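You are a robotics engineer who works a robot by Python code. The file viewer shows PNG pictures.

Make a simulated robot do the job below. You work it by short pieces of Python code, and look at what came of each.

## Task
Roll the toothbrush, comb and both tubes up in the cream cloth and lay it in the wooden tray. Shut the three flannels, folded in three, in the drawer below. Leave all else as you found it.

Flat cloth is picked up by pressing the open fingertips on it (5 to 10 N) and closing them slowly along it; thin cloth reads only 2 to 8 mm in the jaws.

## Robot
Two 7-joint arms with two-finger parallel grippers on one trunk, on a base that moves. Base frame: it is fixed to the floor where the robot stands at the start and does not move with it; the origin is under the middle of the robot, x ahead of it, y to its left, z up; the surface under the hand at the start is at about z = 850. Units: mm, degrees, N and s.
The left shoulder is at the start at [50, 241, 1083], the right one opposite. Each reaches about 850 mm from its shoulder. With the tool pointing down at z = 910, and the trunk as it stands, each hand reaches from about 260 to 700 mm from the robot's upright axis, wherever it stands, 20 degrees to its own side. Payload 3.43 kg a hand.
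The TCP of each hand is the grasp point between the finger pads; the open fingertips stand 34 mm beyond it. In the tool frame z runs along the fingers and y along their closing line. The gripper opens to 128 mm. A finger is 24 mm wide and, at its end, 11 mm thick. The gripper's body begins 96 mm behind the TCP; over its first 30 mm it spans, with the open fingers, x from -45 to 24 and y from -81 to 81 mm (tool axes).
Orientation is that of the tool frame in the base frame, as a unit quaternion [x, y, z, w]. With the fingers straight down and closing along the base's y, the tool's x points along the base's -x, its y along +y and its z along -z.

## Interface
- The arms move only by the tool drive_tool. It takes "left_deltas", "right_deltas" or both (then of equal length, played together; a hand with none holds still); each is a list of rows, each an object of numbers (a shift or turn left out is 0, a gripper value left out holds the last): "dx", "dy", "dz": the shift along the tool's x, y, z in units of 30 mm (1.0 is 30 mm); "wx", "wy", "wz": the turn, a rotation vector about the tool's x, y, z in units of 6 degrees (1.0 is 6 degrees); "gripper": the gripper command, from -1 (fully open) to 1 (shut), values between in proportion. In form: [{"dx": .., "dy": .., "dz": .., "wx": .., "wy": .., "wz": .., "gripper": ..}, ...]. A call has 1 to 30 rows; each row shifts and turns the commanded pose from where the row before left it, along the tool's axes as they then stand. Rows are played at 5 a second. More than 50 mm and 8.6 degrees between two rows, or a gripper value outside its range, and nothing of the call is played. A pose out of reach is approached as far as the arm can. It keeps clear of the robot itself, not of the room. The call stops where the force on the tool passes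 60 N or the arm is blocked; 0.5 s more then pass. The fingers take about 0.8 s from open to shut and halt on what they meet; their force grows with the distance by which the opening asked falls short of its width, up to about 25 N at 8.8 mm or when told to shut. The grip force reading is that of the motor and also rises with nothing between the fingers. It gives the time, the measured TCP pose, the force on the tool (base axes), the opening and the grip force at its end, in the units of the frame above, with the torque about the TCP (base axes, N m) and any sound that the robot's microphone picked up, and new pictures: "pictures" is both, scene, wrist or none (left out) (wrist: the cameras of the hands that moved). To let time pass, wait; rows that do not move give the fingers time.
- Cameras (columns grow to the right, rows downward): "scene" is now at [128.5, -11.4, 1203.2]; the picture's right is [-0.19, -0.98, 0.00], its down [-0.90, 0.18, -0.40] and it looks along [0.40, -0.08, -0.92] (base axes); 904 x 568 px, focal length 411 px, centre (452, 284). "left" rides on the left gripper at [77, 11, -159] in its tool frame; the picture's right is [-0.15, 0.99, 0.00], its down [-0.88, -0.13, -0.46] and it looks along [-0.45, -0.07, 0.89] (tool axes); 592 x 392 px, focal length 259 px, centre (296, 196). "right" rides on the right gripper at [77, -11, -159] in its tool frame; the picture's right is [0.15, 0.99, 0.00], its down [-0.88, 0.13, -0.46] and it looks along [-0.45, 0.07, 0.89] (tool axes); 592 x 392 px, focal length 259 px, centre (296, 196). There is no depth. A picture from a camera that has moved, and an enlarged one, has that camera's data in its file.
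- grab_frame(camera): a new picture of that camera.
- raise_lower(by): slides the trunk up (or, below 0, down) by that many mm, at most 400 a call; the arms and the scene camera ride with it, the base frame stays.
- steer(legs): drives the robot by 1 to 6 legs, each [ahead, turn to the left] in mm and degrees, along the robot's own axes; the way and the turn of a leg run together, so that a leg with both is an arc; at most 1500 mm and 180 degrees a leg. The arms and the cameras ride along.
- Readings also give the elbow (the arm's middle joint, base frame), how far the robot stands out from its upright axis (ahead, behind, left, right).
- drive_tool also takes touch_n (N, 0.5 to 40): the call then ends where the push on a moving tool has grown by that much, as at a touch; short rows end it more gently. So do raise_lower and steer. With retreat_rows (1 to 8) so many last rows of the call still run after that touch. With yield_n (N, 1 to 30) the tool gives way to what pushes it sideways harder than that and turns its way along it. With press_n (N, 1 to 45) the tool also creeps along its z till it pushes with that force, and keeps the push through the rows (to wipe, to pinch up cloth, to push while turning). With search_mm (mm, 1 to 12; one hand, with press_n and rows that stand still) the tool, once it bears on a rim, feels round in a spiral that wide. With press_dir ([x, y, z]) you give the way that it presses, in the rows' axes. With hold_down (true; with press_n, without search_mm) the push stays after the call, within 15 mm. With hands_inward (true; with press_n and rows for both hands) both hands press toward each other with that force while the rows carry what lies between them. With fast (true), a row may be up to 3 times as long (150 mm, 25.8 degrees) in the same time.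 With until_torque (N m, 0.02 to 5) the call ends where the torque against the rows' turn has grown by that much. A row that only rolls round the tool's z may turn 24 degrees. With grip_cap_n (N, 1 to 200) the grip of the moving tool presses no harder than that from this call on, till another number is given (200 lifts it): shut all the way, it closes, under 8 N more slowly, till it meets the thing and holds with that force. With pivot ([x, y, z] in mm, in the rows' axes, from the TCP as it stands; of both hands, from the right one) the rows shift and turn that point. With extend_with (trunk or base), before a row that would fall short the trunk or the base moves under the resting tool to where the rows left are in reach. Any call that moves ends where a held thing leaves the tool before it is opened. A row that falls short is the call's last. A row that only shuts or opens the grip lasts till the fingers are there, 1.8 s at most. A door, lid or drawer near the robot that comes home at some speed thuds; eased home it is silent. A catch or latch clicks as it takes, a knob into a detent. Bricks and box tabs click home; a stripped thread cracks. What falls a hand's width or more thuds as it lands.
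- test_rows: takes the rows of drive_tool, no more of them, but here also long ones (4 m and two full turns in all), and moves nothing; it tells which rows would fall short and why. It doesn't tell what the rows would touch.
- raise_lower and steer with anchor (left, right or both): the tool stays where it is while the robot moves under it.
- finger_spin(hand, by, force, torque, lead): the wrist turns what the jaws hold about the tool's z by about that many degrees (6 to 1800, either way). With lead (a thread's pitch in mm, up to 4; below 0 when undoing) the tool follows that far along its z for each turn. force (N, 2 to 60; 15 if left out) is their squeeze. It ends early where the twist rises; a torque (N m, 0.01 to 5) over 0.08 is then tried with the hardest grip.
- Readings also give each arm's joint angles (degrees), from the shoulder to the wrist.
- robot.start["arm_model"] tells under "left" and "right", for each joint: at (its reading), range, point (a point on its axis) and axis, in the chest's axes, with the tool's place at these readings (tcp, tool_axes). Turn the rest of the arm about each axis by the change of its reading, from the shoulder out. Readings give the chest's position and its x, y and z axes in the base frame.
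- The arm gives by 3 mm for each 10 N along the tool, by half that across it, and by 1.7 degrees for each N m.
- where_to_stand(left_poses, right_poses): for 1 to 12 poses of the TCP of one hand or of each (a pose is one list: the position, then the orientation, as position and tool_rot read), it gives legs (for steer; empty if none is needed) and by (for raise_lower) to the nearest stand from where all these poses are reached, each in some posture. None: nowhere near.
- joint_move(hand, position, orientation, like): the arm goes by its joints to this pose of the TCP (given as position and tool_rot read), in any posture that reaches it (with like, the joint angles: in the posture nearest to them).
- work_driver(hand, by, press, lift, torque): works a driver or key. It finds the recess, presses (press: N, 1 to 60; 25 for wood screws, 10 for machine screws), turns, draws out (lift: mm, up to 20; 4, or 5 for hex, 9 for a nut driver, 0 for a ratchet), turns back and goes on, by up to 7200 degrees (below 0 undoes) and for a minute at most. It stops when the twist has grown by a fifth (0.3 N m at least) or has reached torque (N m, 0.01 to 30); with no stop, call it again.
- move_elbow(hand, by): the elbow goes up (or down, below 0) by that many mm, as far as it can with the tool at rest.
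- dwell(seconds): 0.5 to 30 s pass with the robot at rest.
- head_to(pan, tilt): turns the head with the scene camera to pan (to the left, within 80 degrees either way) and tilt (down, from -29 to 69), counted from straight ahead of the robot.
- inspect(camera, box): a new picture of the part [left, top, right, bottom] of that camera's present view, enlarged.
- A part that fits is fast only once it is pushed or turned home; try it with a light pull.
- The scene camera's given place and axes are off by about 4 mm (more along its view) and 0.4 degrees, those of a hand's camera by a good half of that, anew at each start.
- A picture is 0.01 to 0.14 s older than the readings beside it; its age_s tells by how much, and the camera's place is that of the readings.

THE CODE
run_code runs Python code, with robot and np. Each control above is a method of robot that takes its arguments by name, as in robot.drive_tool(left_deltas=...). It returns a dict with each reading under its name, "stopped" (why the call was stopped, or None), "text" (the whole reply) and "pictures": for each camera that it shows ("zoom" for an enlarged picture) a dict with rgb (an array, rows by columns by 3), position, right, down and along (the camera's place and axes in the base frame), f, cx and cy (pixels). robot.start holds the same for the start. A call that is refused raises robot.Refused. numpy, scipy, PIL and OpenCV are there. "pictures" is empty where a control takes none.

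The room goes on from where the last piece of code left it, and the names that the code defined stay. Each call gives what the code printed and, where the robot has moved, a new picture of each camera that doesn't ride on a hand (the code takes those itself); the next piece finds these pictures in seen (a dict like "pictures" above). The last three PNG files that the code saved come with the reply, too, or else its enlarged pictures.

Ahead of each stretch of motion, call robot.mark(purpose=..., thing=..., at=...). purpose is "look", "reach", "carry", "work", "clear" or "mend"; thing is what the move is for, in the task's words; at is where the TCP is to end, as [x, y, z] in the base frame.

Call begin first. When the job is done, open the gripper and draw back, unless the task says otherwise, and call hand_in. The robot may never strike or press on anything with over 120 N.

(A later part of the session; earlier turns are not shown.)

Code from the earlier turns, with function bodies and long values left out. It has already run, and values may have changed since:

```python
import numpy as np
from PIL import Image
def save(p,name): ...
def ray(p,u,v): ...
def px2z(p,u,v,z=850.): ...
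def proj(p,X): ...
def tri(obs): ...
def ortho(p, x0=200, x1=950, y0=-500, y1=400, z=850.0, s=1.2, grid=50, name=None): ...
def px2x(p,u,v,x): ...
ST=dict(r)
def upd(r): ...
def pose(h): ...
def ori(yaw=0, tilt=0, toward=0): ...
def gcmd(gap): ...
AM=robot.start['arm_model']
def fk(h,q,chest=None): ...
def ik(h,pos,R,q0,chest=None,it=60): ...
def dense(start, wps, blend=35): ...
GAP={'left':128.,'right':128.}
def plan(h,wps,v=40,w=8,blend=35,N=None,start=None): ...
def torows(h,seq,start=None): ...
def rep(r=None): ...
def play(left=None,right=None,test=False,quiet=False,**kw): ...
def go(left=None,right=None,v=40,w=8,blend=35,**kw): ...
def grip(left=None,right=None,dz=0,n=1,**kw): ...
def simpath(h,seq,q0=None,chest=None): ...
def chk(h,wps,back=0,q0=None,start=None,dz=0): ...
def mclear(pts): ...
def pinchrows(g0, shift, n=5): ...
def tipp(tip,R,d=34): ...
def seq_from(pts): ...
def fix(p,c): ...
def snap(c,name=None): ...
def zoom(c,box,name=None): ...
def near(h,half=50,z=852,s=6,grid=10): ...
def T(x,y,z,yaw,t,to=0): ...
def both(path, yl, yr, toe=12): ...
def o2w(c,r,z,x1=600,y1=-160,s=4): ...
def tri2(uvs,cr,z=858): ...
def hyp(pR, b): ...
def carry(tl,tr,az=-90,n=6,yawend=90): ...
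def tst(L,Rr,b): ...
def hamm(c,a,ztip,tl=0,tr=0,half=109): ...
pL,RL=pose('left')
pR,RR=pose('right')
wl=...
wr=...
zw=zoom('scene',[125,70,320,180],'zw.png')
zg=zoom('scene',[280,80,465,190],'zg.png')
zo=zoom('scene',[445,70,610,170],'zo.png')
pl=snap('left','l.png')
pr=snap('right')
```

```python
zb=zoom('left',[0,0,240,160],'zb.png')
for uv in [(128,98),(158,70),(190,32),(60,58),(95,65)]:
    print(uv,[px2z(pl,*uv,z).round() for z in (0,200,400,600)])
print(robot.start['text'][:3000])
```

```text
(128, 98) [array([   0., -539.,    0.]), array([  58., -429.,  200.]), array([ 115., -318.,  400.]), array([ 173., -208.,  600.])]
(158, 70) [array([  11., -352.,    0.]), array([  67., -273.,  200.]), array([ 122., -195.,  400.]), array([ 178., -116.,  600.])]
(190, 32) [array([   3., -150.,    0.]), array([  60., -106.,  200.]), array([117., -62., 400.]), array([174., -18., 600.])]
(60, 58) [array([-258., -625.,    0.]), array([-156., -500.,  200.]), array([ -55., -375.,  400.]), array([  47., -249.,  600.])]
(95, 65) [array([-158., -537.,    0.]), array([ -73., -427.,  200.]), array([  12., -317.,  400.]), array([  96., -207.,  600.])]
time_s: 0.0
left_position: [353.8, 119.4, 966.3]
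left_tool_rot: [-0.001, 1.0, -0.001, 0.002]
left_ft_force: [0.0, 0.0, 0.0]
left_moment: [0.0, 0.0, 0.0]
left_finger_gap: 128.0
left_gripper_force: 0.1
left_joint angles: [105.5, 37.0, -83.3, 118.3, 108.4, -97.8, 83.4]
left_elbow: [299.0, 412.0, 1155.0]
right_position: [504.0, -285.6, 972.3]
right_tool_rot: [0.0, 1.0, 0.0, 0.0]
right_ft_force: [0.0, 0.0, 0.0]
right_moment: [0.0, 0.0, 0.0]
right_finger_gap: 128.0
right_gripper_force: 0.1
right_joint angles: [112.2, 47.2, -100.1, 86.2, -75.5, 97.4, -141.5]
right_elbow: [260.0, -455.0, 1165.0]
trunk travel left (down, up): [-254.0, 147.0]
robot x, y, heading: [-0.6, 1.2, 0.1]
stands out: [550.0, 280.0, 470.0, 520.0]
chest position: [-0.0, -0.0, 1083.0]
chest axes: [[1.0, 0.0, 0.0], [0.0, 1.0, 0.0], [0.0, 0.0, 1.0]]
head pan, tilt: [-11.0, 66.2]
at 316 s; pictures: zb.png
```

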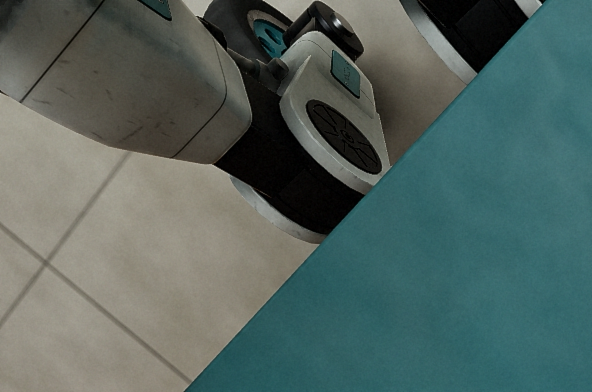

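```python
for back in (-60,-80):
  for yaw,t,to in [(90,30,90),(70,30,70),(75,30,65),(60,30,60),(90,35,70),(80,40,80)]:
    w=[T(600,220,930,yaw*.7,t,to),T(693,295,853,yaw,t,to)]
    print(back,'white',yaw,t,to,chk('left',w,back=back))
  for yaw,t,to in [(0,25,0),(20,30,20),(-90,25,30),(-45,25,45),(-135,25,45)]:
    w=[T(560,-100,930,yaw*.7,t,to),T(650,55,853,yaw,t,to)]
    print(back,'grey',yaw,t,to,chk('right',w,back=back))
  for yaw,t,to in [(0,35,0),(-90,35,10),(-45,35,45),(-70,35,20)]:
    w=[T(650,-250,930,yaw*.7,t,to),T(750,-205,853,yaw,t,to)]
    print(back,'or',yaw,t,to,chk('right',w,back=back))
```

```text
40.,   79.,  -99.,   32.]), 'qmax': array([119.,  46., -98.,  98., 109., -81.,  90.])}
-60 white 75 30 65 {'err': np.float64(0.2), 'clear': 83, 'q': array([  99.,   31., -113.,   46.,   78.,  -79.,   96.]), 'elb': array([ 344.,  238., 1121.]), 'qmin': array([  99.,   31., -114.,   46.,   78.,  -98.,   32.]), 'qmax': array([119.,  47., -98.,  98., 109., -79.,  97.])}
-60 white 60 30 60 {'err': np.float64(0.3), 'clear': 78, 'q': array([ 100.,   34., -113.,   51.,   77.,  -77.,   84.]), 'elb': array([ 337.,  254., 1123.]), 'qmin': array([ 100.,   34., -113.,   51.,   77.,  -98.,   31.]), 'qmax': array([118.,  47., -98.,  98., 109., -77.,  86.])}
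-60 white 90 35 70 {'err': np.float64(0.3), 'clear': 92, 'q': array([  98.,   28., -115.,   45.,   75.,  -81.,  114.]), 'elb': array([ 351.,  222., 1116.]), 'qmin': array([  98.,   28., -116.,   45.,   75.,  -98.,   32.]), 'qmax': array([119.,  46., -98., 100., 109., -81., 114.])}
-60 white 80 40 80 {'err': np.float64(0.2), 'clear': 97, 'q': array([  94.,   17., -118.,   29.,   75.,  -85.,   97.]), 'elb': array([ 368.,  169., 1097.]), 'qmin': array([  94.,   17., -119.,   29.,   75., -101.,   32.]), 'qmax': array([119.,  45., -98.,  99., 109., -85., 100.])}
-60 grey 0 25 0 {'err': np.float64(257.4), 'clear': 353, 'q': array([  92.,  -23.,  -92.,   13., -106.,   74., -129.]), 'elb': array([ 316., -247., 1092.]), 'qmin': array([  92.,  -23.,  -97.,   11., -106.,   74., -132.]), 'qmax': array([ 109.,   30.,  -91.,   81.,  -84.,   95., -108.])}
-60 grey 20 30 20 {'err': np.float64(146.9), 'clear': 368, 'q': array([  91.,  -23.,  -92.,   22., -103.,   64., -148.]), 'elb': array([ 316., -247., 1087.]), 'qmin': array([  91.,  -23.,  -95.,   22., -103.,   64., -148.]), 'qmax': array([ 109.,   31.,  -91.,   88.,  -84.,   94., -116.])}
-60 grey -90 25 30 {'err': np.float64(136.6), 'clear': 378, 'q': array([ 91., -23., -90.,   2., -93.,  65., -53.]), 'elb': array([ 316., -247., 1090.]), 'qmin': array([  91.,  -23.,  -93.,    2.,  -94.,   65., -112.]), 'qmax': array([109.,  31., -90.,  82., -82.,  94., -42.])}
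-60 grey -45 25 45 {'err': np.float64(162.7), 'clear': 402, 'q': array([ 91., -23., -89.,  12., -88.,  65., -97.]), 'elb': array([ 316., -247., 1089.]), 'qmin': array([  91.,  -23.,  -90.,   10.,  -89.,   65., -115.]), 'qmax': array([109.,  31., -88.,  80., -82.,  94., -84.])}
-60 grey -135 25 45 {'err': np.float64(149.0), 'clear': 400, 'q': array([ 91., -23., -91.,  14., -86.,  64.,  -6.]), 'elb': array([ 316., -247., 1089.]), 'qmin': array([  91.,  -23.,  -93.,    8.,  -87.,   64., -113.]), 'qmax': array([109.,  31., -89.,  79., -80.,  95.,  -6.])}
-60 or 0 35 0 {'err': np.float64(0.1), 'clear': 537, 'q': array([  92.,   -1.,  -97.,   39., -106.,   59., -137.]), 'elb': array([ 341., -365., 1090.]), 'qmin': array([  92.,   -1.,  -98.,   39., -109.,   59., -137.]), 'qmax': array([ 109.,   31.,  -91.,   82.,  -86.,   93., -119.])}
-60 or -90 35 10 {'err': np.float64(0.3), 'clear': 564, 'q': array([  90.,    3.,  -92.,   42., -105.,   57.,  -50.]), 'elb': array([ 340., -388., 1083.]), 'qmin': array([  90.,    3.,  -94.,   42., -107.,   57., -114.]), 'qmax': array([109.,  32., -91.,  83., -84.,  93., -49.])}
-60 or -45 35 45 {'err': np.float64(0.9), 'clear': 646, 'q': array([  88.,   -5.,  -80.,    7.,  -77.,   62., -132.]), 'elb': array([ 340., -341., 1079.]), 'qmin': array([  88.,   -5.,  -90.,    7.,  -84.,   60., -132.]), 'qmax': array([ 108.,   32.,  -80.,   73.,  -77.,   92., -111.])}
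-60 or -70 35 20 {'err': np.float64(0.1), 'clear': 590, 'q': array([ 89.,   6., -90.,  42., -99.,  55., -75.]), 'elb': array([ 339., -400., 1079.]), 'qmin': array([  89.,    6.,  -92.,   42., -101.,   55., -114.]), 'qmax': array([108.,  32., -90.,  83., -84.,  92., -73.])}
-80 white 90 30 90 {'err': np.float64(0.8), 'clear': 80, 'q': array([  92.,   12., -117.,    8.,   86.,  -88.,   90.]), 'elb': array([ 392.,  137., 1086.]), 'qmin': array([  92.,   12., -117.,    8.,   85., -102.,   32.]), 'qmax': array([119.,  45., -98.,  98., 110., -88., 100.])}
-80 white 70 30 70 {'err': np.float64(0.3), 'clear': 72, 'q': array([ 101.,   33., -115.,   51.,   79.,  -82.,   94.]), 'elb': array([ 359.,  247., 1126.]), 'qmin': array([ 101.,   33., -115.,   51.,   78.,  -99.,   32.]), 'qmax': array([119.,  46., -98.,  99., 109., -82.,  94.])}
-80 white 75 30 65 {'err': np.float64(0.2), 'clear': 67, 'q': array([ 101.,   36., -114.,   56.,   77.,  -80.,  101.]), 'elb': array([ 352.,  262., 1128.]), 'qmin': array([ 101.,   36., -114.,   56.,   77.,  -98.,   32.]), 'qmax': array([119.,  48., -98., 100., 109., -80., 101.])}
-80 white 60 30 60 {'err': np.float64(0.3), 'clear': 61, 'q': array([ 102.,   38., -114.,   61.,   76.,  -78.,   88.]), 'elb': array([ 344.,  275., 1129.]), 'qmin': array([ 102.,   38., -114.,   61.,   76.,  -98.,   32.]), 'qmax': array([119.,  48., -98., 100., 109., -78.,  89.])}
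-80 white 90 35 70 {'err': np.float64(0.3), 'clear': 75, 'q': array([ 100.,   33., -116.,   55.,   74.,  -83.,  119.]), 'elb': array([ 360.,  246., 1125.]), 'qmin': array([ 100.,   33., -116.,   55.,   74.,  -98.,   32.]), 'qmax': array([120.,  47., -98., 101., 109., -83., 119.])}
-80 white 80 40 80 {'err': np.float64(0.1), 'clear': 81, 'q': array([  98.,   24., -119.,   44.,   74.,  -87.,  105.]), 'elb': array([ 378.,  204., 1114.]), 'qmin': array([  98.,   24., -119.,   44.,   74., -102.,   32.]), 'qmax': array([120.,  45., -98., 100., 109., -87., 105.])}
-80 grey 0 25 0 {'err': np.float64(224.5), 'clear': 350, 'q': array([  92.,  -23.,  -92.,   13., -106.,   74., -129.]), 'elb': array([ 336., -247., 1093.]), 'qmin': array([  92.,  -23.,  -97.,   13., -106.,   74., -129.]), 'qmax': array([ 109.,   31.,  -91.,   85.,  -84.,   95., -104.])}
-80 grey 20 30 20 {'err': np.float64(70.3), 'clear': 339, 'q': array([  91.,  -23.,  -93.,   28., -104.,   65., -143.]), 'elb': array([ 336., -247., 1089.]), 'qmin': array([  91.,  -23.,  -96.,   28., -104.,   65., -143.]), 'qmax': array([ 109.,   31.,  -90.,   93.,  -84.,   94., -113.])}
-80 grey -90 25 30 {'err': np.float64(97.1), 'clear': 378, 'q': array([ 92., -23., -90.,  12., -94.,  66., -46.]), 'elb': array([ 336., -247., 1092.]), 'qmin': array([  92.,  -23.,  -94.,   12.,  -95.,   66., -112.]), 'qmax': array([109.,  31., -90.,  87., -82.,  94., -37.])}
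-80 grey -45 25 45 {'err': np.float64(108.2), 'clear': 399, 'q': array([ 91., -23., -89.,   9., -87.,  66., -97.]), 'elb': array([ 336., -247., 1091.]), 'qmin': array([  91.,  -23.,  -91.,    9.,  -90.,   66., -115.]), 'qmax': array([109.,  31., -88.,  85., -82.,  94., -79.])}
-80 grey -135 25 45 {'err': np.float64(108.4), 'clear': 400, 'q': array([ 92., -23., -90.,   9., -85.,  66.,  -7.]), 'elb': array([ 336., -247., 1092.]), 'qmin': array([  92.,  -23.,  -93.,    9.,  -88.,   66., -113.]), 'qmax': array([109.,  31., -89.,  84., -80.,  95.,  -1.])}
-80 or 0 35 0 {'err': np.float64(0.2), 'clear': 537, 'q': array([  93.,    4.,  -99.,   51., -109.,   61., -130.]), 'elb': array([ 360., -391., 1096.]), 'qmin': array([  93.,    4.,  -99.,   51., -110.,   61., -130.]), 'qmax': array([ 109.,   31.,  -91.,   88.,  -86.,   93., -116.])}
-80 or -90 35 10 {'err': np.float64(0.1), 'clear': 564, 'q': array([  90.,    8.,  -93.,   53., -108.,   58.,  -43.]), 'elb': array([ 358., -413., 1085.]), 'qmin': array([  90.,    8.,  -94.,   53., -109.,   58., -113.]), 'qmax': array([109.,  33., -91.,  88., -84.,  93., -43.])}
-80 or -45 35 45 {'err': np.float64(0.1), 'clear': 646, 'q': array([  87.,    9.,  -84.,   36.,  -82.,   59., -116.]), 'elb': array([ 357., -415., 1071.]), 'qmin': array([  87.,    9.,  -90.,   36.,  -85.,   59., -117.]), 'qmax': array([ 108.,   34.,  -84.,   78.,  -82.,   92., -107.])}
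-80 or -70 35 20 {'err': np.float64(0.1), 'clear': 590, 'q': array([  90.,   11.,  -92.,   52., -102.,   55.,  -68.]), 'elb': array([ 355., -426., 1082.]), 'qmin': array([  90.,   11.,  -92.,   52., -103.,   55., -114.]), 'qmax': array([108.,  33., -90.,  88., -84.,  92., -67.])}
at 316 s; pictures: none, as the robot has not moved
```

```python
wl=[T(590,190,960,-80,20,60)+(40,),T(672,272,905,-115,30,65)+(36,)]
wr=[T(660,-270,960,-110,25,0)+(40,),T(745,-203,905,-180,35,0)+(36,)]
for h,w in(('left',wl),('right',wr)):
    c=chk(h,w,back=-60);print(h,c['err'],c['clear'],c['q'])
robot.mark(purpose="reach",thing="white and orange flannels",at=[745,-203,905])
r=upd(robot.steer(legs=[[60,0]]));rep(r)
t=go(left=wl,right=wr,test=True)
```

```text
left 0.0 84 [ 105.   34. -111.   56.   77.  -87.  -90.]
right 0.2 535 [  96.    0.  -96.   41. -104.   64.   42.]
t 316.9 stopped: None | base [-6.8, -126.0, -3.7] chest z 1084.4
  left [ 457.7   56.4 1009.8] z [ 0. -0. -1.] yaw -29.5 F [0.6, -0.1, -0.4] gap 40.1 gf 0.1 elb [285.0, 297.0, 1190.0] q [117.3, 44.2, -97.0, 97.9, 111.0, -99.2, 28.4]
  right [ 559.7 -373.6 1020.1] z [ 0.17 -0.   -0.99] yaw -24.6 F [-0.4, 1.3, 0.4] gap 38.3 gf 0.1 elb [277.0, -534.0, 1176.0] q [109.6, 31.7, -91.0, 71.6, -82.9, 96.2, -118.6]
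  machine clearance 100
21 rows: every row is in reach
at 317 s; pictures: scene
```

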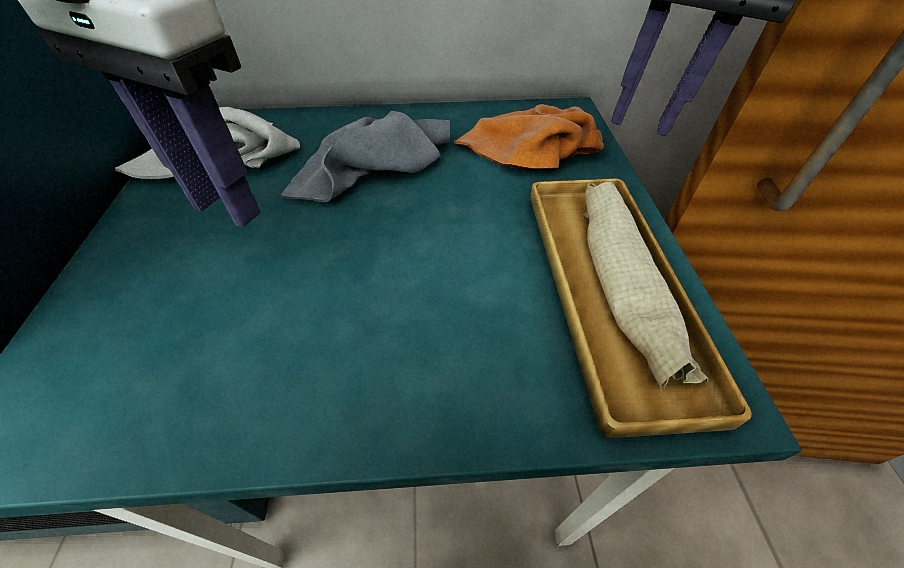

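```python
go(left=wl,right=wr,v=40,w=8)
p=snap('scene','s.png');pl=snap('left','l.png');pr=snap('right','r.png')
```

```text
t 321.5 stopped: None | base [-6.5, -126.0, -3.7] chest z 1085.1
  left [665.5 256.5 934.4] z [ 0.21  0.45 -0.87] yaw -115.3 F [-0.4, -2.0, -0.5] gap 37.3 gf 0.1 elb [332.0, 250.0, 1147.0] q [104.9, 34.0, -110.3, 55.9, 76.8, -86.6, -90.6]
  right [ 725.7 -202.4  932.5] z [ 0.57 -0.   -0.82] yaw -180.2 F [-1.9, -0.6, -0.6] gap 38.3 gf 0.0 elb [339.0, -366.0, 1114.0] q [95.6, -1.2, -93.7, 39.6, -106.2, 64.5, 41.8]
  machine clearance 95
  >> left joints allow a turn about the tool's z of: [80.0, -260.0]
  >> right joints allow a turn about the tool's z of: [130.0, -210.0]
at 321 s; pictures: scene, s.png, l.png, r.png
```

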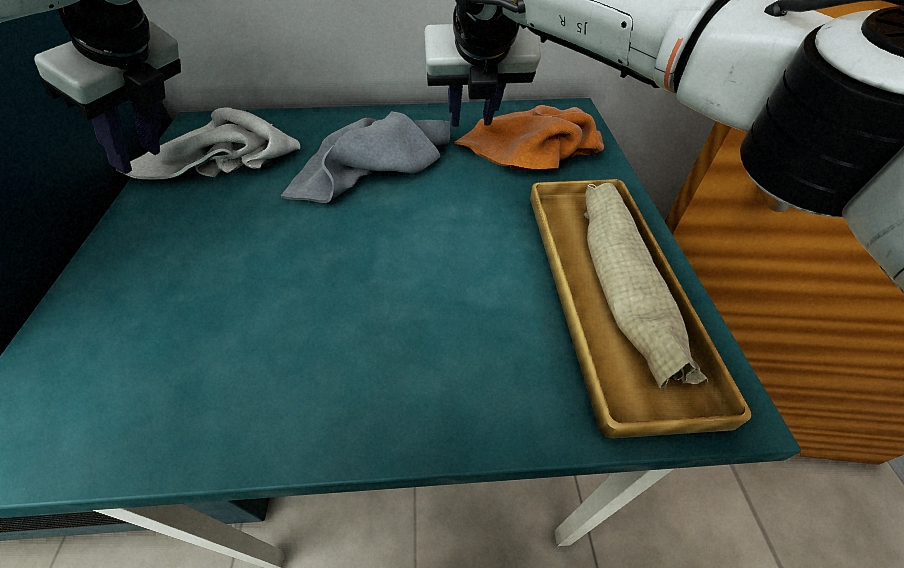

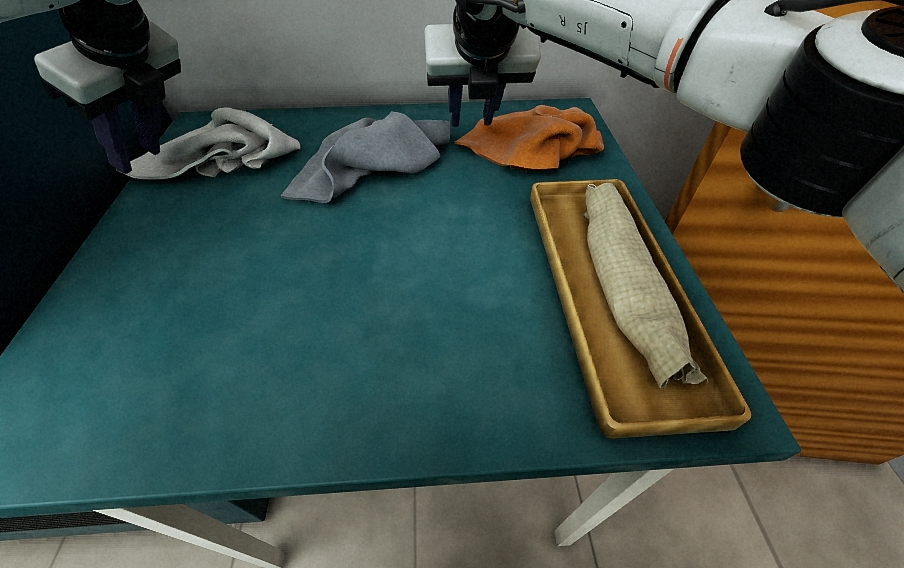

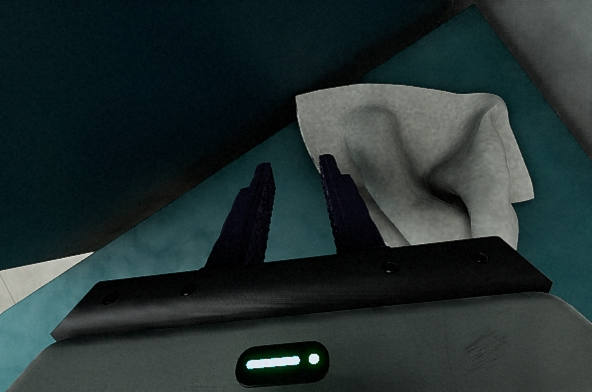

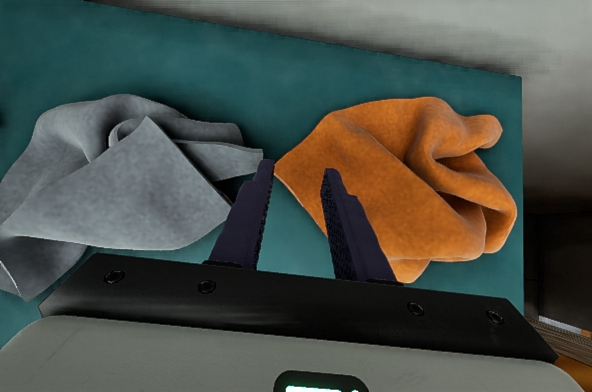

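```python
def bright(im,g=.6): return (255*(im/255.)**g).astype(np.uint8)
print('white',tri([(zw,46,385),(pl,295.5,96)]))
print('orange',tri([(p,454.5,142),(pr,274,163)]),px2z(pr,274,163,857))
zl=zoom('left',[240,50,450,190]);zr=zoom('right',[200,90,410,230])
a=ortho(zl,630,790,200,360,z=860,s=5,grid=20);b=ortho(zr,680,840,-280,-120,z=857,s=5,grid=20)
Image.fromarray(np.hstack([bright(a),b])).save('o.png')
z=zoom('scene',[100,95,310,195]);Image.fromarray(bright(z['rgb'])).save('z.png')
```

```text
white (array([713.22, 341.3 , 859.19]), [array([-2.2,  0.1]), array([0.5, 0.3])])
orange (array([ 766.5 , -179.59,  851.53]), [array([0.2, 0. ]), array([-0.4, -0.1])]) [ 765.01 -180.16  857.  ]
at 321 s; pictures: o.png, z.png
```

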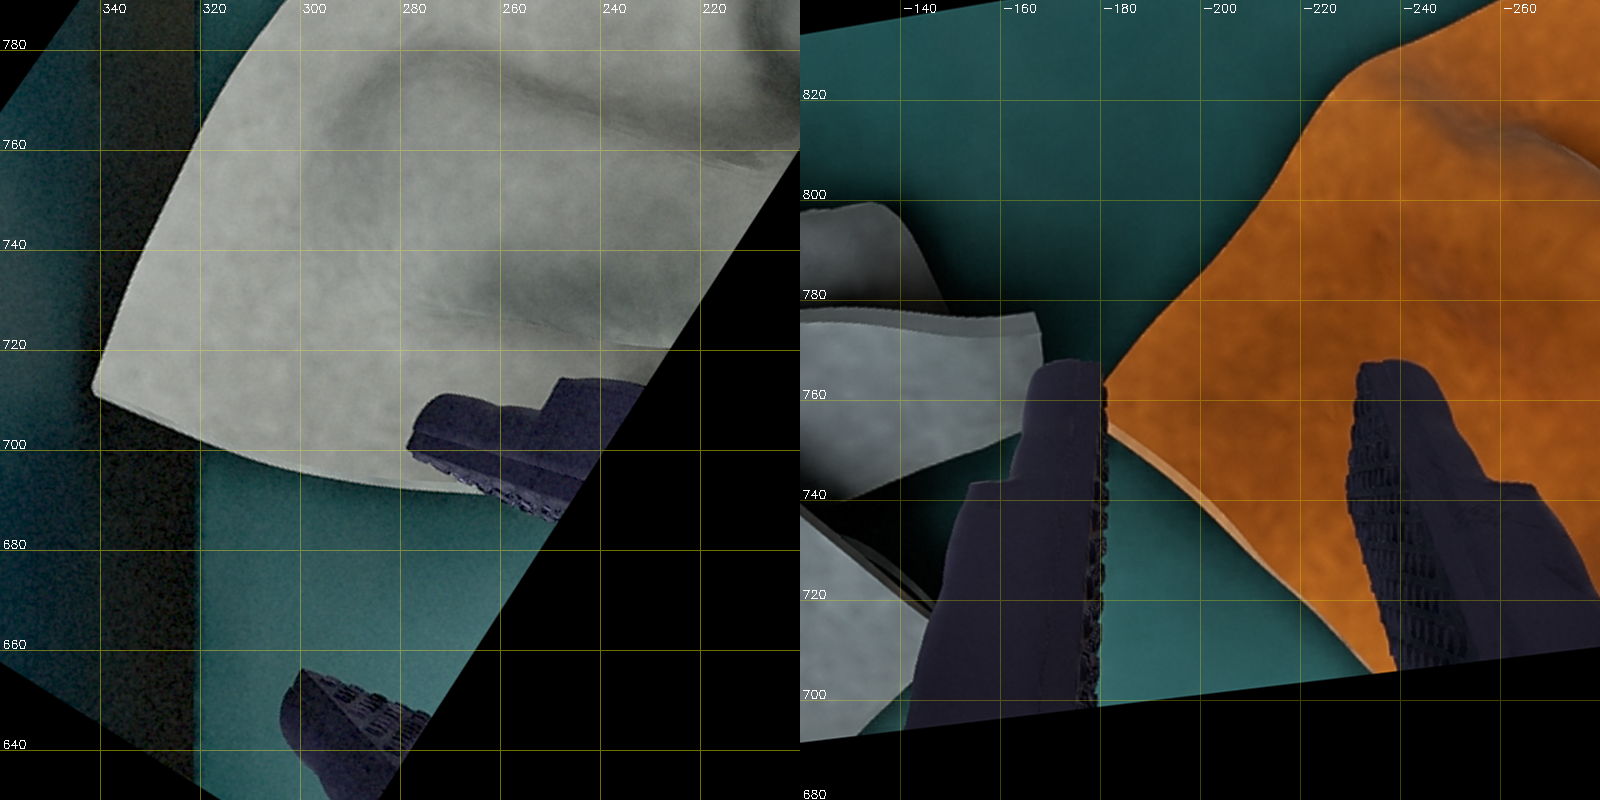

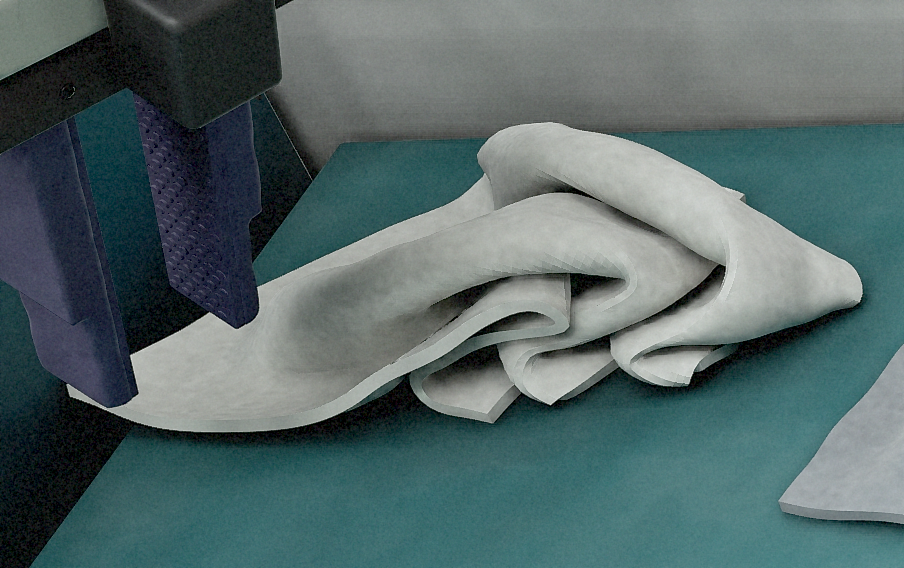

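```python
wl=[T(712,300,880,-105,35,75)+(36,),T(719,311,865,-105,35,75)+(36,)]
wr=[T(764,-210,882,-180,35,0)+(36,),T(769,-210,865,-180,35,0)+(36,)]
for h,w in(('left',wl),('right',wr)):
    c=chk(h,w);print(h,c['err'],c['clear'],c['q'])
t=go(left=wl,right=wr,v=20,blend=8,test=True)
if 'every row' in t:
    go(left=wl,right=wr,v=20,blend=8)
    dn=pose('right')[1].inv().apply([0,0,-1]);print(dn,pose('left')[1].inv().apply([0,0,-1]))
    robot.mark(purpose="work",thing="white and orange flannels",at=[750,-210,888])
    rows=[{}]*3+pinchrows(36,0,5)
    r=upd(robot.drive_tool(left_deltas=rows,right_deltas=rows,press_n=7,press_dir=[float(x) for x in dn]));rep(r);GAP['left']=GAP['right']=0
    p=snap('scene','s.png')
    zl=zoom('left',[176,85,416,245]);zr=zoom('right',[176,85,416,245])
    Image.fromarray(np.hstack([bright(zl['rgb']),zr['rgb']])).save('w.png')
```

```text
left 6.3 107 [  90.   10. -111.    2.   78.  -78. -105.]
right 0.2 537 [  91.   -9.  -93.   22. -105.   59.   32.]
5 rows: left hand would fall short: row 4, 5 (row 4: the arm is stretched; short by 7.0 mm and 1.0 degrees; no clear posture reaches the last pose from here; it does with the base 100.0 mm ahead and 0.0 to the left; it does with the tool turned by [-3.0, -12.0, -9.0] degrees about the base axes; with extend_with the robot looks for a place from which the rows are in reach)
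at 321 s; pictures: scene
```

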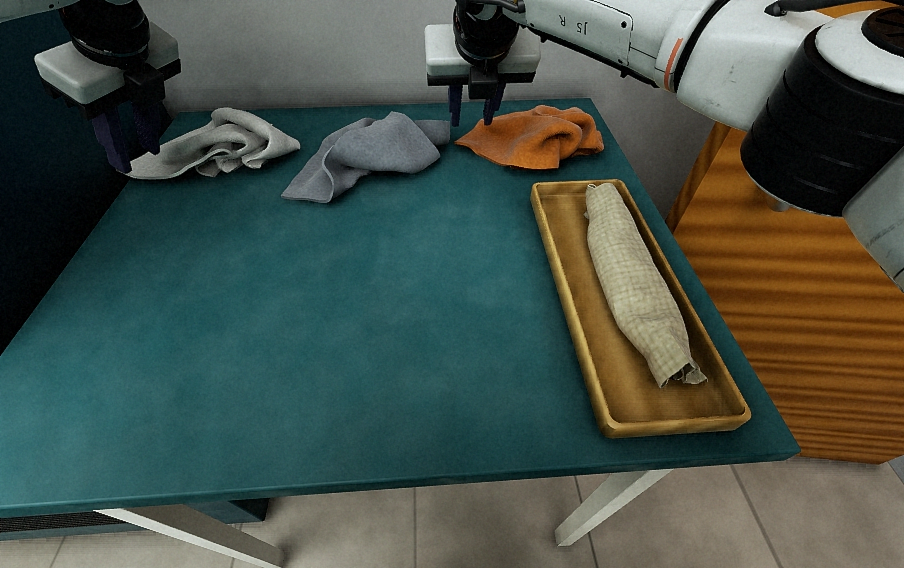

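```python
robot.mark(purpose="reach",thing="white and orange flannels",at=[750,-210,892])
wl=[T(712,297,880,-118,37,62)+(36,),T(720,307,865,-118,37,62)+(36,)]
wr=[T(764,-210,882,-180,37,0)+(36,),T(769,-210,865,-180,37,0)+(36,)]
for h,w in(('left',wl),('right',wr)):
    c=chk(h,w);print(h,c['err'],c['clear'],c['q'])
t=go(left=wl,right=wr,v=20,blend=8,test=True)
if 'every row' in t:
    go(left=wl,right=wr,v=20,blend=8)
    dn=pose('right')[1].inv().apply([0,0,-1]);print(dn,pose('left')[1].inv().apply([0,0,-1]))
    robot.mark(purpose="work",thing="white and orange flannels",at=[750,-210,888])
    rows=[{}]*3+pinchrows(36,0,5)
    r=upd(robot.drive_tool(left_deltas=rows,right_deltas=rows,press_n=7,press_dir=[float(x) for x in dn]));rep(r);GAP['left']=GAP['right']=0
    p=snap('scene','s.png')
    zl=zoom('left',[176,85,416,245]);zr=zoom('right',[176,85,416,245])
    Image.fromarray(np.hstack([bright(zl['rgb']),zr['rgb']])).save('w.png')
```

```text
left 0.0 100 [  97.   28. -113.   41.   72.  -76.  -96.]
right 0.1 537 [  91.   -5.  -94.   30. -107.   57.   38.]
5 rows: every row is in reach
t 323.6 stopped: None | base [-6.5, -126.0, -3.7] chest z 1085.1
  left [710.  288.3 891.7] z [ 0.28  0.53 -0.8 ] yaw -117.8 F [1.2, -1.1, -2.1] gap 33.1 gf 0.0 elb [350.0, 221.0, 1112.0] q [97.1, 28.4, -111.6, 41.7, 71.0, -76.2, -95.9]
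  right [ 748.6 -209.9  892.7] z [ 0.6 -0.  -0.8] yaw -180.0 F [-2.2, -0.3, -1.4] gap 38.3 gf 0.0 elb [339.0, -345.0, 1088.0] q [90.8, -5.1, -94.3, 29.5, -107.1, 57.7, 37.1]
  machine clearance 115
  >> left joints allow a turn about the tool's z of: [70.0, -270.0]
  >> right joints allow a turn about the tool's z of: [130.0, -210.0]
[-0.6 -0.   0.8] [-0.6  -0.01  0.8 ]
t 327.9 stopped: None | base [-6.5, -126.0, -3.7] chest z 1085.1
  left [710.3 287.9 887.4] z [ 0.29  0.53 -0.79] yaw -117.9 F [0.7, -1.5, 6.3] gap 4.3 gf 25.1 elb [350.0, 221.0, 1109.0] q [96.3, 28.4, -111.4, 41.8, 70.0, -75.6, -95.2]
  right [ 748.3 -210.5  887. ] z [ 0.61  0.   -0.8 ] yaw -179.9 F [-2.8, 0.0, 6.7] gap 4.3 gf 25.0 elb [339.0, -347.0, 1084.0] q [90.1, -4.7, -94.7, 30.1, -107.7, 56.6, 37.7]
  machine clearance 116
  >> left joints allow a turn about the tool's z of: [70.0, -270.0]
  >> right joints allow a turn about the tool's z of: [130.0, -210.0]
at 328 s; pictures: scene, s.png, w.png
```

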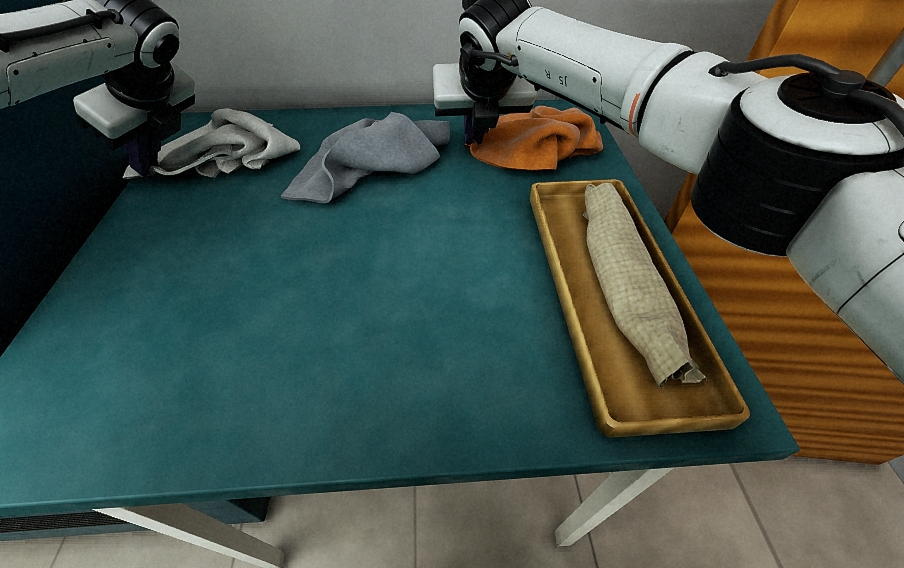

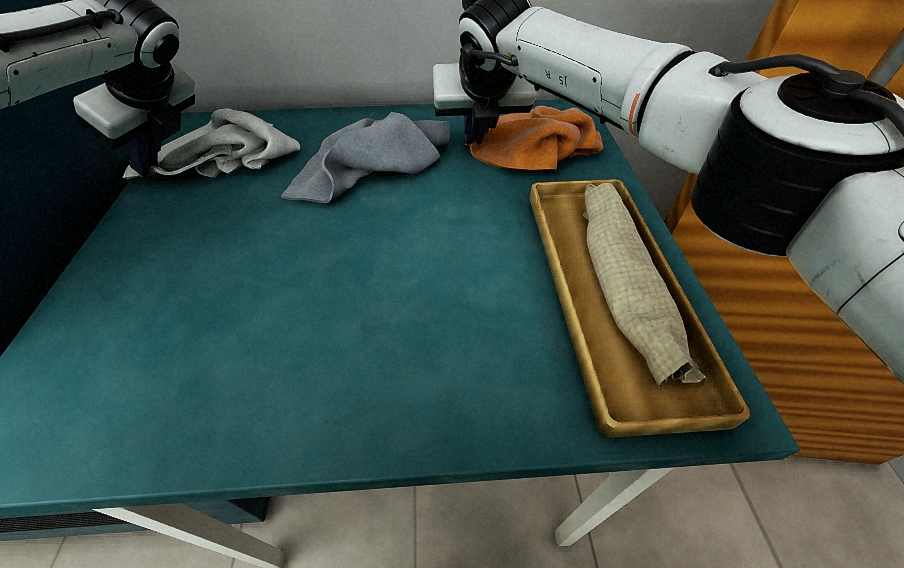

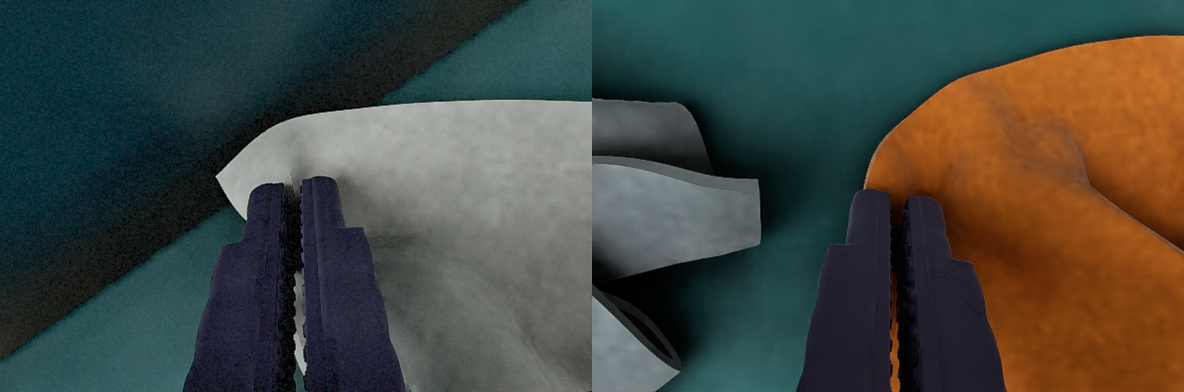

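```python
wl=[T(712,285,930,-112,38,50),T(690,215,1100,-100,48,25),T(640,170,1235,-90,55,5)]
wr=[T(765,-225,930,-170,39,0),T(745,-245,1100,-130,50,0),T(690,-215,1235,-95,56,0)]
wl2=[T(570,160,1150,-90,45,0),T(400,145,960,-90,15,0),T(310,140,872,-90,0,0)]
wr2=[T(585,-165,1170,-90,45,0),T(400,-145,960,-90,15,0),T(310,-140,872,-90,0,0)]
for h,w in(('left',wl+wl2),('right',wr+wr2)):
    c=chk(h,w);print(h,c)
t=go(left=wl+wl2,right=wr+wr2,v=45,test=True)
if 'every row' in t:
    robot.mark(purpose="carry",thing="white and orange flannels",at=[310,-140,906])
    go(left=wl,right=wr,v=35)
    p=snap('scene','s.png');pl=snap('left','l.png');pr=snap('right','r.png')
```

```text
left {'err': np.float64(0.1), 'clear': 80, 'q': array([ 114.,   77., -102.,  138.,  102.,  -94.,  -26.]), 'elb': array([ 162.,  401., 1117.]), 'qmin': array([  99.,   32., -111.,   49.,   67.,  -96.,  -91.]), 'qmax': array([130.,  77., -89., 138., 102., -77., -26.])}
right {'err': np.float64(0.1), 'clear': 478, 'q': array([107.,  12., -94., 113., -75.,  83.,   5.]), 'elb': array([ 319., -439., 1172.]), 'qmin': array([  92.,   -2.,  -95.,   34., -108.,   58.,  -34.]), 'qmax': array([128.,  14., -89., 113., -75.,  90.,  36.])}
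24 rows: every row is in reach
t 331.0 stopped: None | base [-6.5, -126.0, -3.7] chest z 1084.6
  left [ 616.2  169.3 1249.1] z [ 0.81  0.07 -0.59] yaw -92.8 F [0.4, 0.8, -3.1] gap 4.0 gf 25.5 elb [241.0, 322.0, 1222.0] q [129.6, 50.0, -89.3, 85.4, 75.7, -83.4, -52.4]
  right [ 663.4 -215.9 1248.8] z [ 0.83  0.   -0.56] yaw -98.5 F [-1.2, -1.9, -1.9] gap 4.0 gf 25.1 elb [279.0, -418.0, 1264.0] q [125.5, 9.1, -91.4, 58.1, -102.5, 73.3, -36.9]
  machine clearance 103
  >> left joints allow a turn about the tool's z of: [120.0, -230.0]
  >> right joints allow a turn about the tool's z of: [210.0, -130.0]
at 333 s; pictures: scene, s.png, l.png, r.png
```

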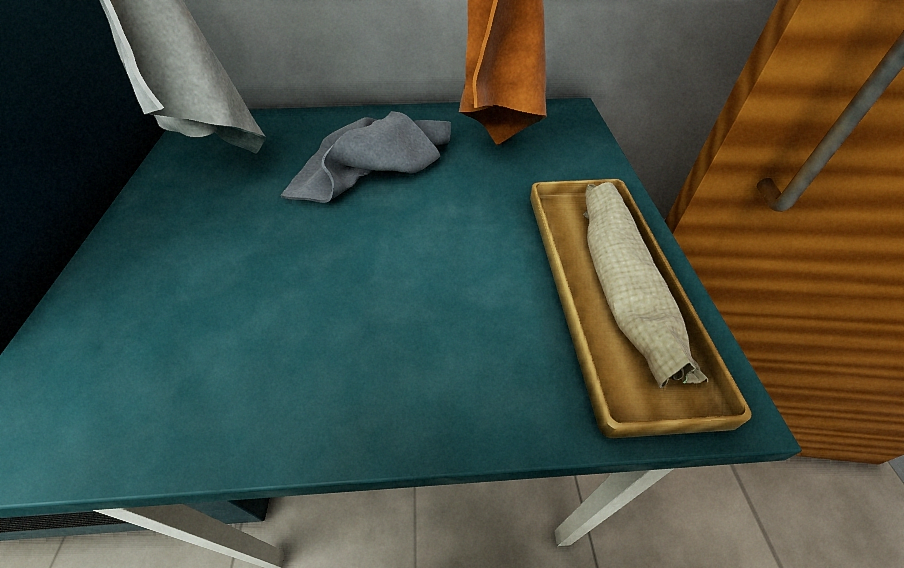

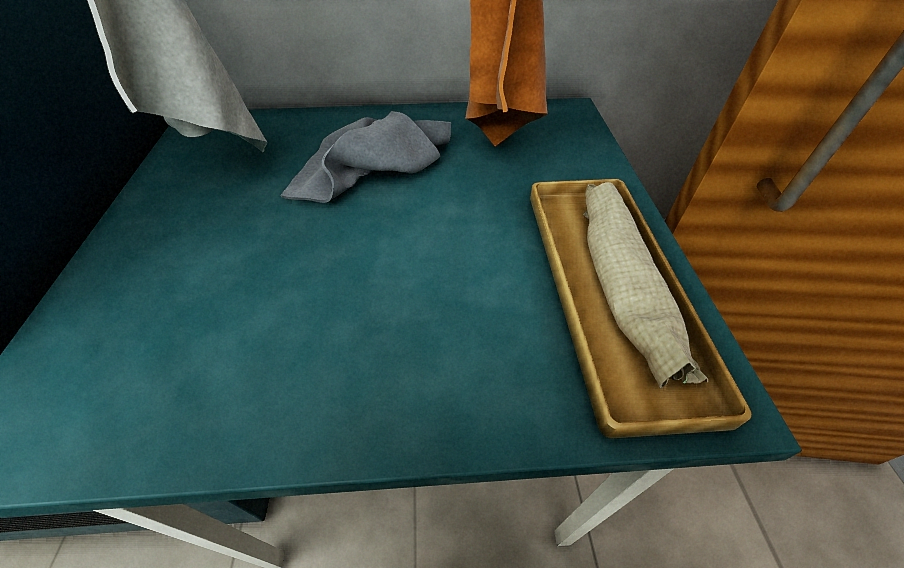

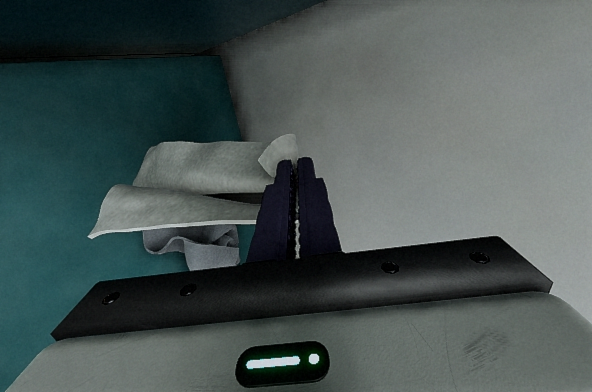

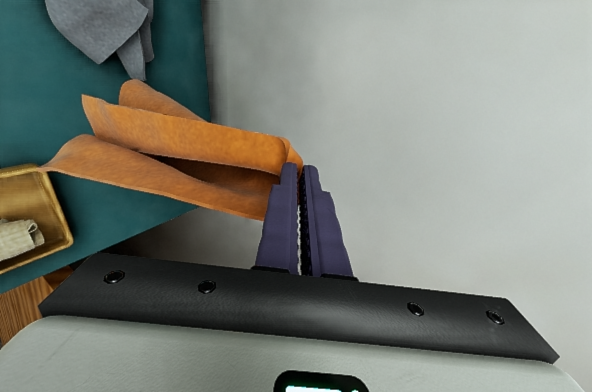

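```python
wl2=[T(560,175,1170,-90,48,5),T(390,170,970,-90,15,0),T(300,165,868,-90,0,0)]
wr2=[T(570,-160,1180,-90,45,0),T(390,-145,970,-90,15,0),T(300,-140,868,-90,0,0)]
for h,w in(('left',wl2),('right',wr2)):
    c=chk(h,w);print(h,c)
t=go(left=wl2,right=wr2,v=35,test=True)
if 'every row' in t and chk('left',wl2)['clear']>=70:
    go(left=wl2,right=wr2,v=35)
    p=snap('scene','s.png');pl=snap('left','l.png');pr=snap('right','r.png')
```

```text
left {'err': np.float64(0.0), 'clear': 106, 'q': array([ 114.,   84., -102.,  139.,  101.,  -96.,  -31.]), 'elb': array([ 132.,  412., 1103.]), 'qmin': array([ 114.,   53., -102.,   90.,   77.,  -99.,  -50.]), 'qmax': array([131.,  84., -89., 139., 102., -85., -31.])}
right {'err': np.float64(0.0), 'clear': 479, 'q': array([106.,  12., -94., 115., -76.,  83.,   8.]), 'elb': array([ 321., -438., 1170.]), 'qmin': array([ 106.,   10.,  -94.,   62., -102.,   76.,  -35.]), 'qmax': array([129.,  14., -88., 115., -76.,  91.,   8.])}
17 rows: every row is in reach
t 340.2 stopped: None | base [-6.5, -126.0, -3.7] chest z 1083.9
  left [300.6 167.6 901.4] z [ 0. -0. -1.] yaw -90.2 F [1.3, -0.3, 0.0] gap 3.8 gf 25.0 elb [129.0, 412.0, 1099.0] q [111.8, 84.5, -99.2, 139.0, 100.7, -96.4, -31.3]
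  right [ 300.4 -138.   900.8] z [ 0.  0. -1.] yaw -89.8 F [-2.7, -0.1, -0.5] gap 4.0 gf 24.7 elb [320.0, -436.0, 1173.0] q [107.1, 12.0, -94.6, 115.1, -75.3, 82.1, 7.5]
  machine clearance 162
  >> left joints allow a turn about the tool's z of: [140.0, -200.0]
  >> right joints allow a turn about the tool's z of: [220.0, -180.0]
at 340 s; pictures: scene, s.png, l.png, r.png
```

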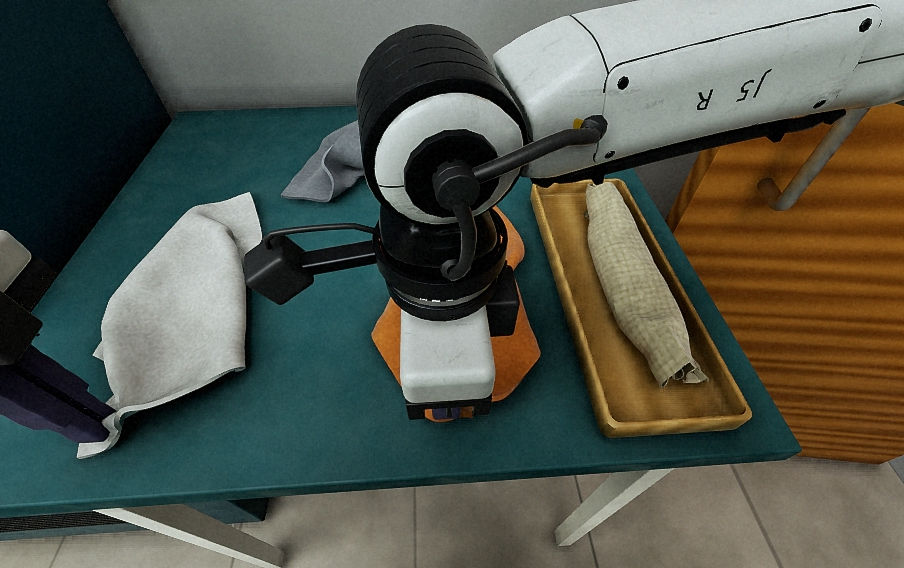

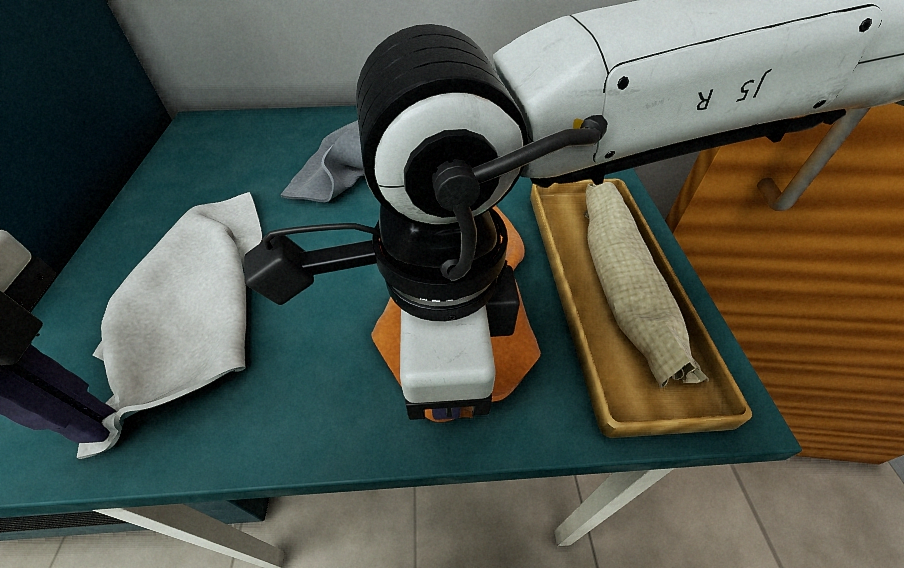

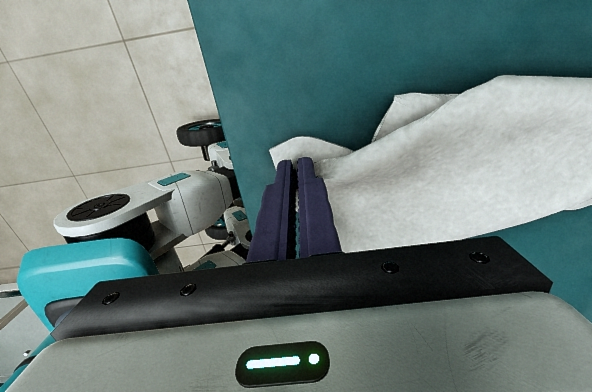

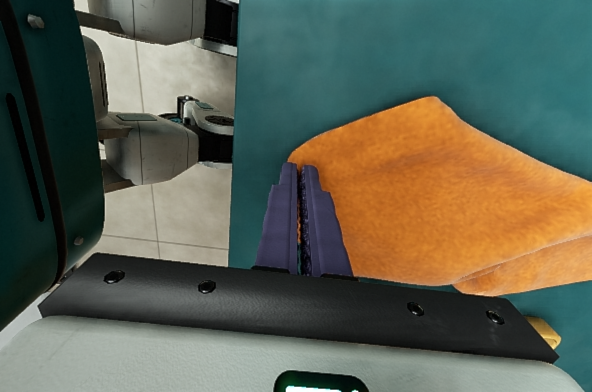

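```python
robot.mark(purpose="clear",thing="white and orange flannels",at=[300,165,950])
grip(left=26,right=26,n=2)
wl=[(np.array([296,165,965.]),ori(-90),30),T(500,100,960,-96,8,0)+(30,),T(645,58,895,-102,8,-12)+(30,)]
wr=[(np.array([296,-140,960.]),ori(-90),30),T(400,-200,980,-90,15,0)+(30,),T(470,-230,980,-90,25,0)+(30,)]
for h,w in(('left',wl),('right',wr)):
    c=chk(h,w);print(h,c)
t=go(left=wl,right=wr,test=True)
if 'every row' in t and chk('left',wl)['clear']>=70:
    robot.mark(purpose="reach",thing="grey flannel",at=[645,58,890])
    go(left=wl,right=wr,v=40)
    p=snap('scene','s.png');pl=snap('left','l.png')
    Image.fromarray(near('left',60,855,6,10)).save('o.png')
```

```text
t 341.3 stopped: None | base [-6.5, -126.0, -3.7] chest z 1083.9
  left [300.5 167.3 901.4] z [ 0.    0.01 -1.  ] yaw -90.2 F [1.4, 0.0, -0.4] gap 25.7 gf 0.0 elb [131.0, 412.0, 1100.0] q [111.7, 84.1, -99.2, 139.2, 100.5, -96.6, -30.8]
  right [ 301.1 -138.   901.3] z [ 0.  0. -1.] yaw -89.8 F [-2.4, 0.3, 0.0] gap 25.9 gf 0.1 elb [320.0, -436.0, 1173.0] q [107.1, 12.0, -94.6, 115.0, -75.3, 82.2, 7.4]
  machine clearance 163
  >> left joints allow a turn about the tool's z of: [140.0, -200.0]
  >> right joints allow a turn about the tool's z of: [220.0, -180.0]
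left {'err': np.float64(0.1), 'clear': 86, 'q': array([101.,  27., -97.,  58.,  97., -87., -68.]), 'elb': array([ 348.,  215., 1138.]), 'qmin': array([ 101.,   27.,  -97.,   58.,   97., -104.,  -68.]), 'qmax': array([118.,  83., -93., 138., 111., -87., -29.])}
right {'err': np.float64(0.0), 'clear': 478, 'q': array([116.,  28., -92., 110., -90.,  86., -12.]), 'elb': array([ 274., -519., 1207.]), 'qmin': array([109.,  12., -92., 110., -90.,  84., -12.]), 'qmax': array([117.,  28., -88., 114., -68.,  91.,   7.])}
12 rows: every row is in reach
t 344.2 stopped: None | base [-6.5, -126.0, -3.7] chest z 1084.4
  left [640.7  59.3 928. ] z [ 0.13 -0.03 -0.99] yaw -102.2 F [-0.2, -0.1, 0.3] gap 29.9 gf 0.1 elb [349.0, 213.0, 1141.0] q [102.0, 26.8, -98.6, 56.6, 98.0, -86.3, -69.1]
  right [ 455.  -230.8 1010. ] z [ 0.42 -0.   -0.91] yaw -90.3 F [0.7, 1.3, 0.0] gap 29.9 gf 0.1 elb [273.0, -520.0, 1207.0] q [116.1, 28.7, -92.5, 110.3, -89.5, 86.2, -11.7]
  machine clearance 124
  >> left joints allow a turn about the tool's z of: [100.0, -240.0]
  >> right joints allow a turn about the tool's z of: [180.0, -160.0]
at 344 s; pictures: scene, s.png, l.png, o.png
```

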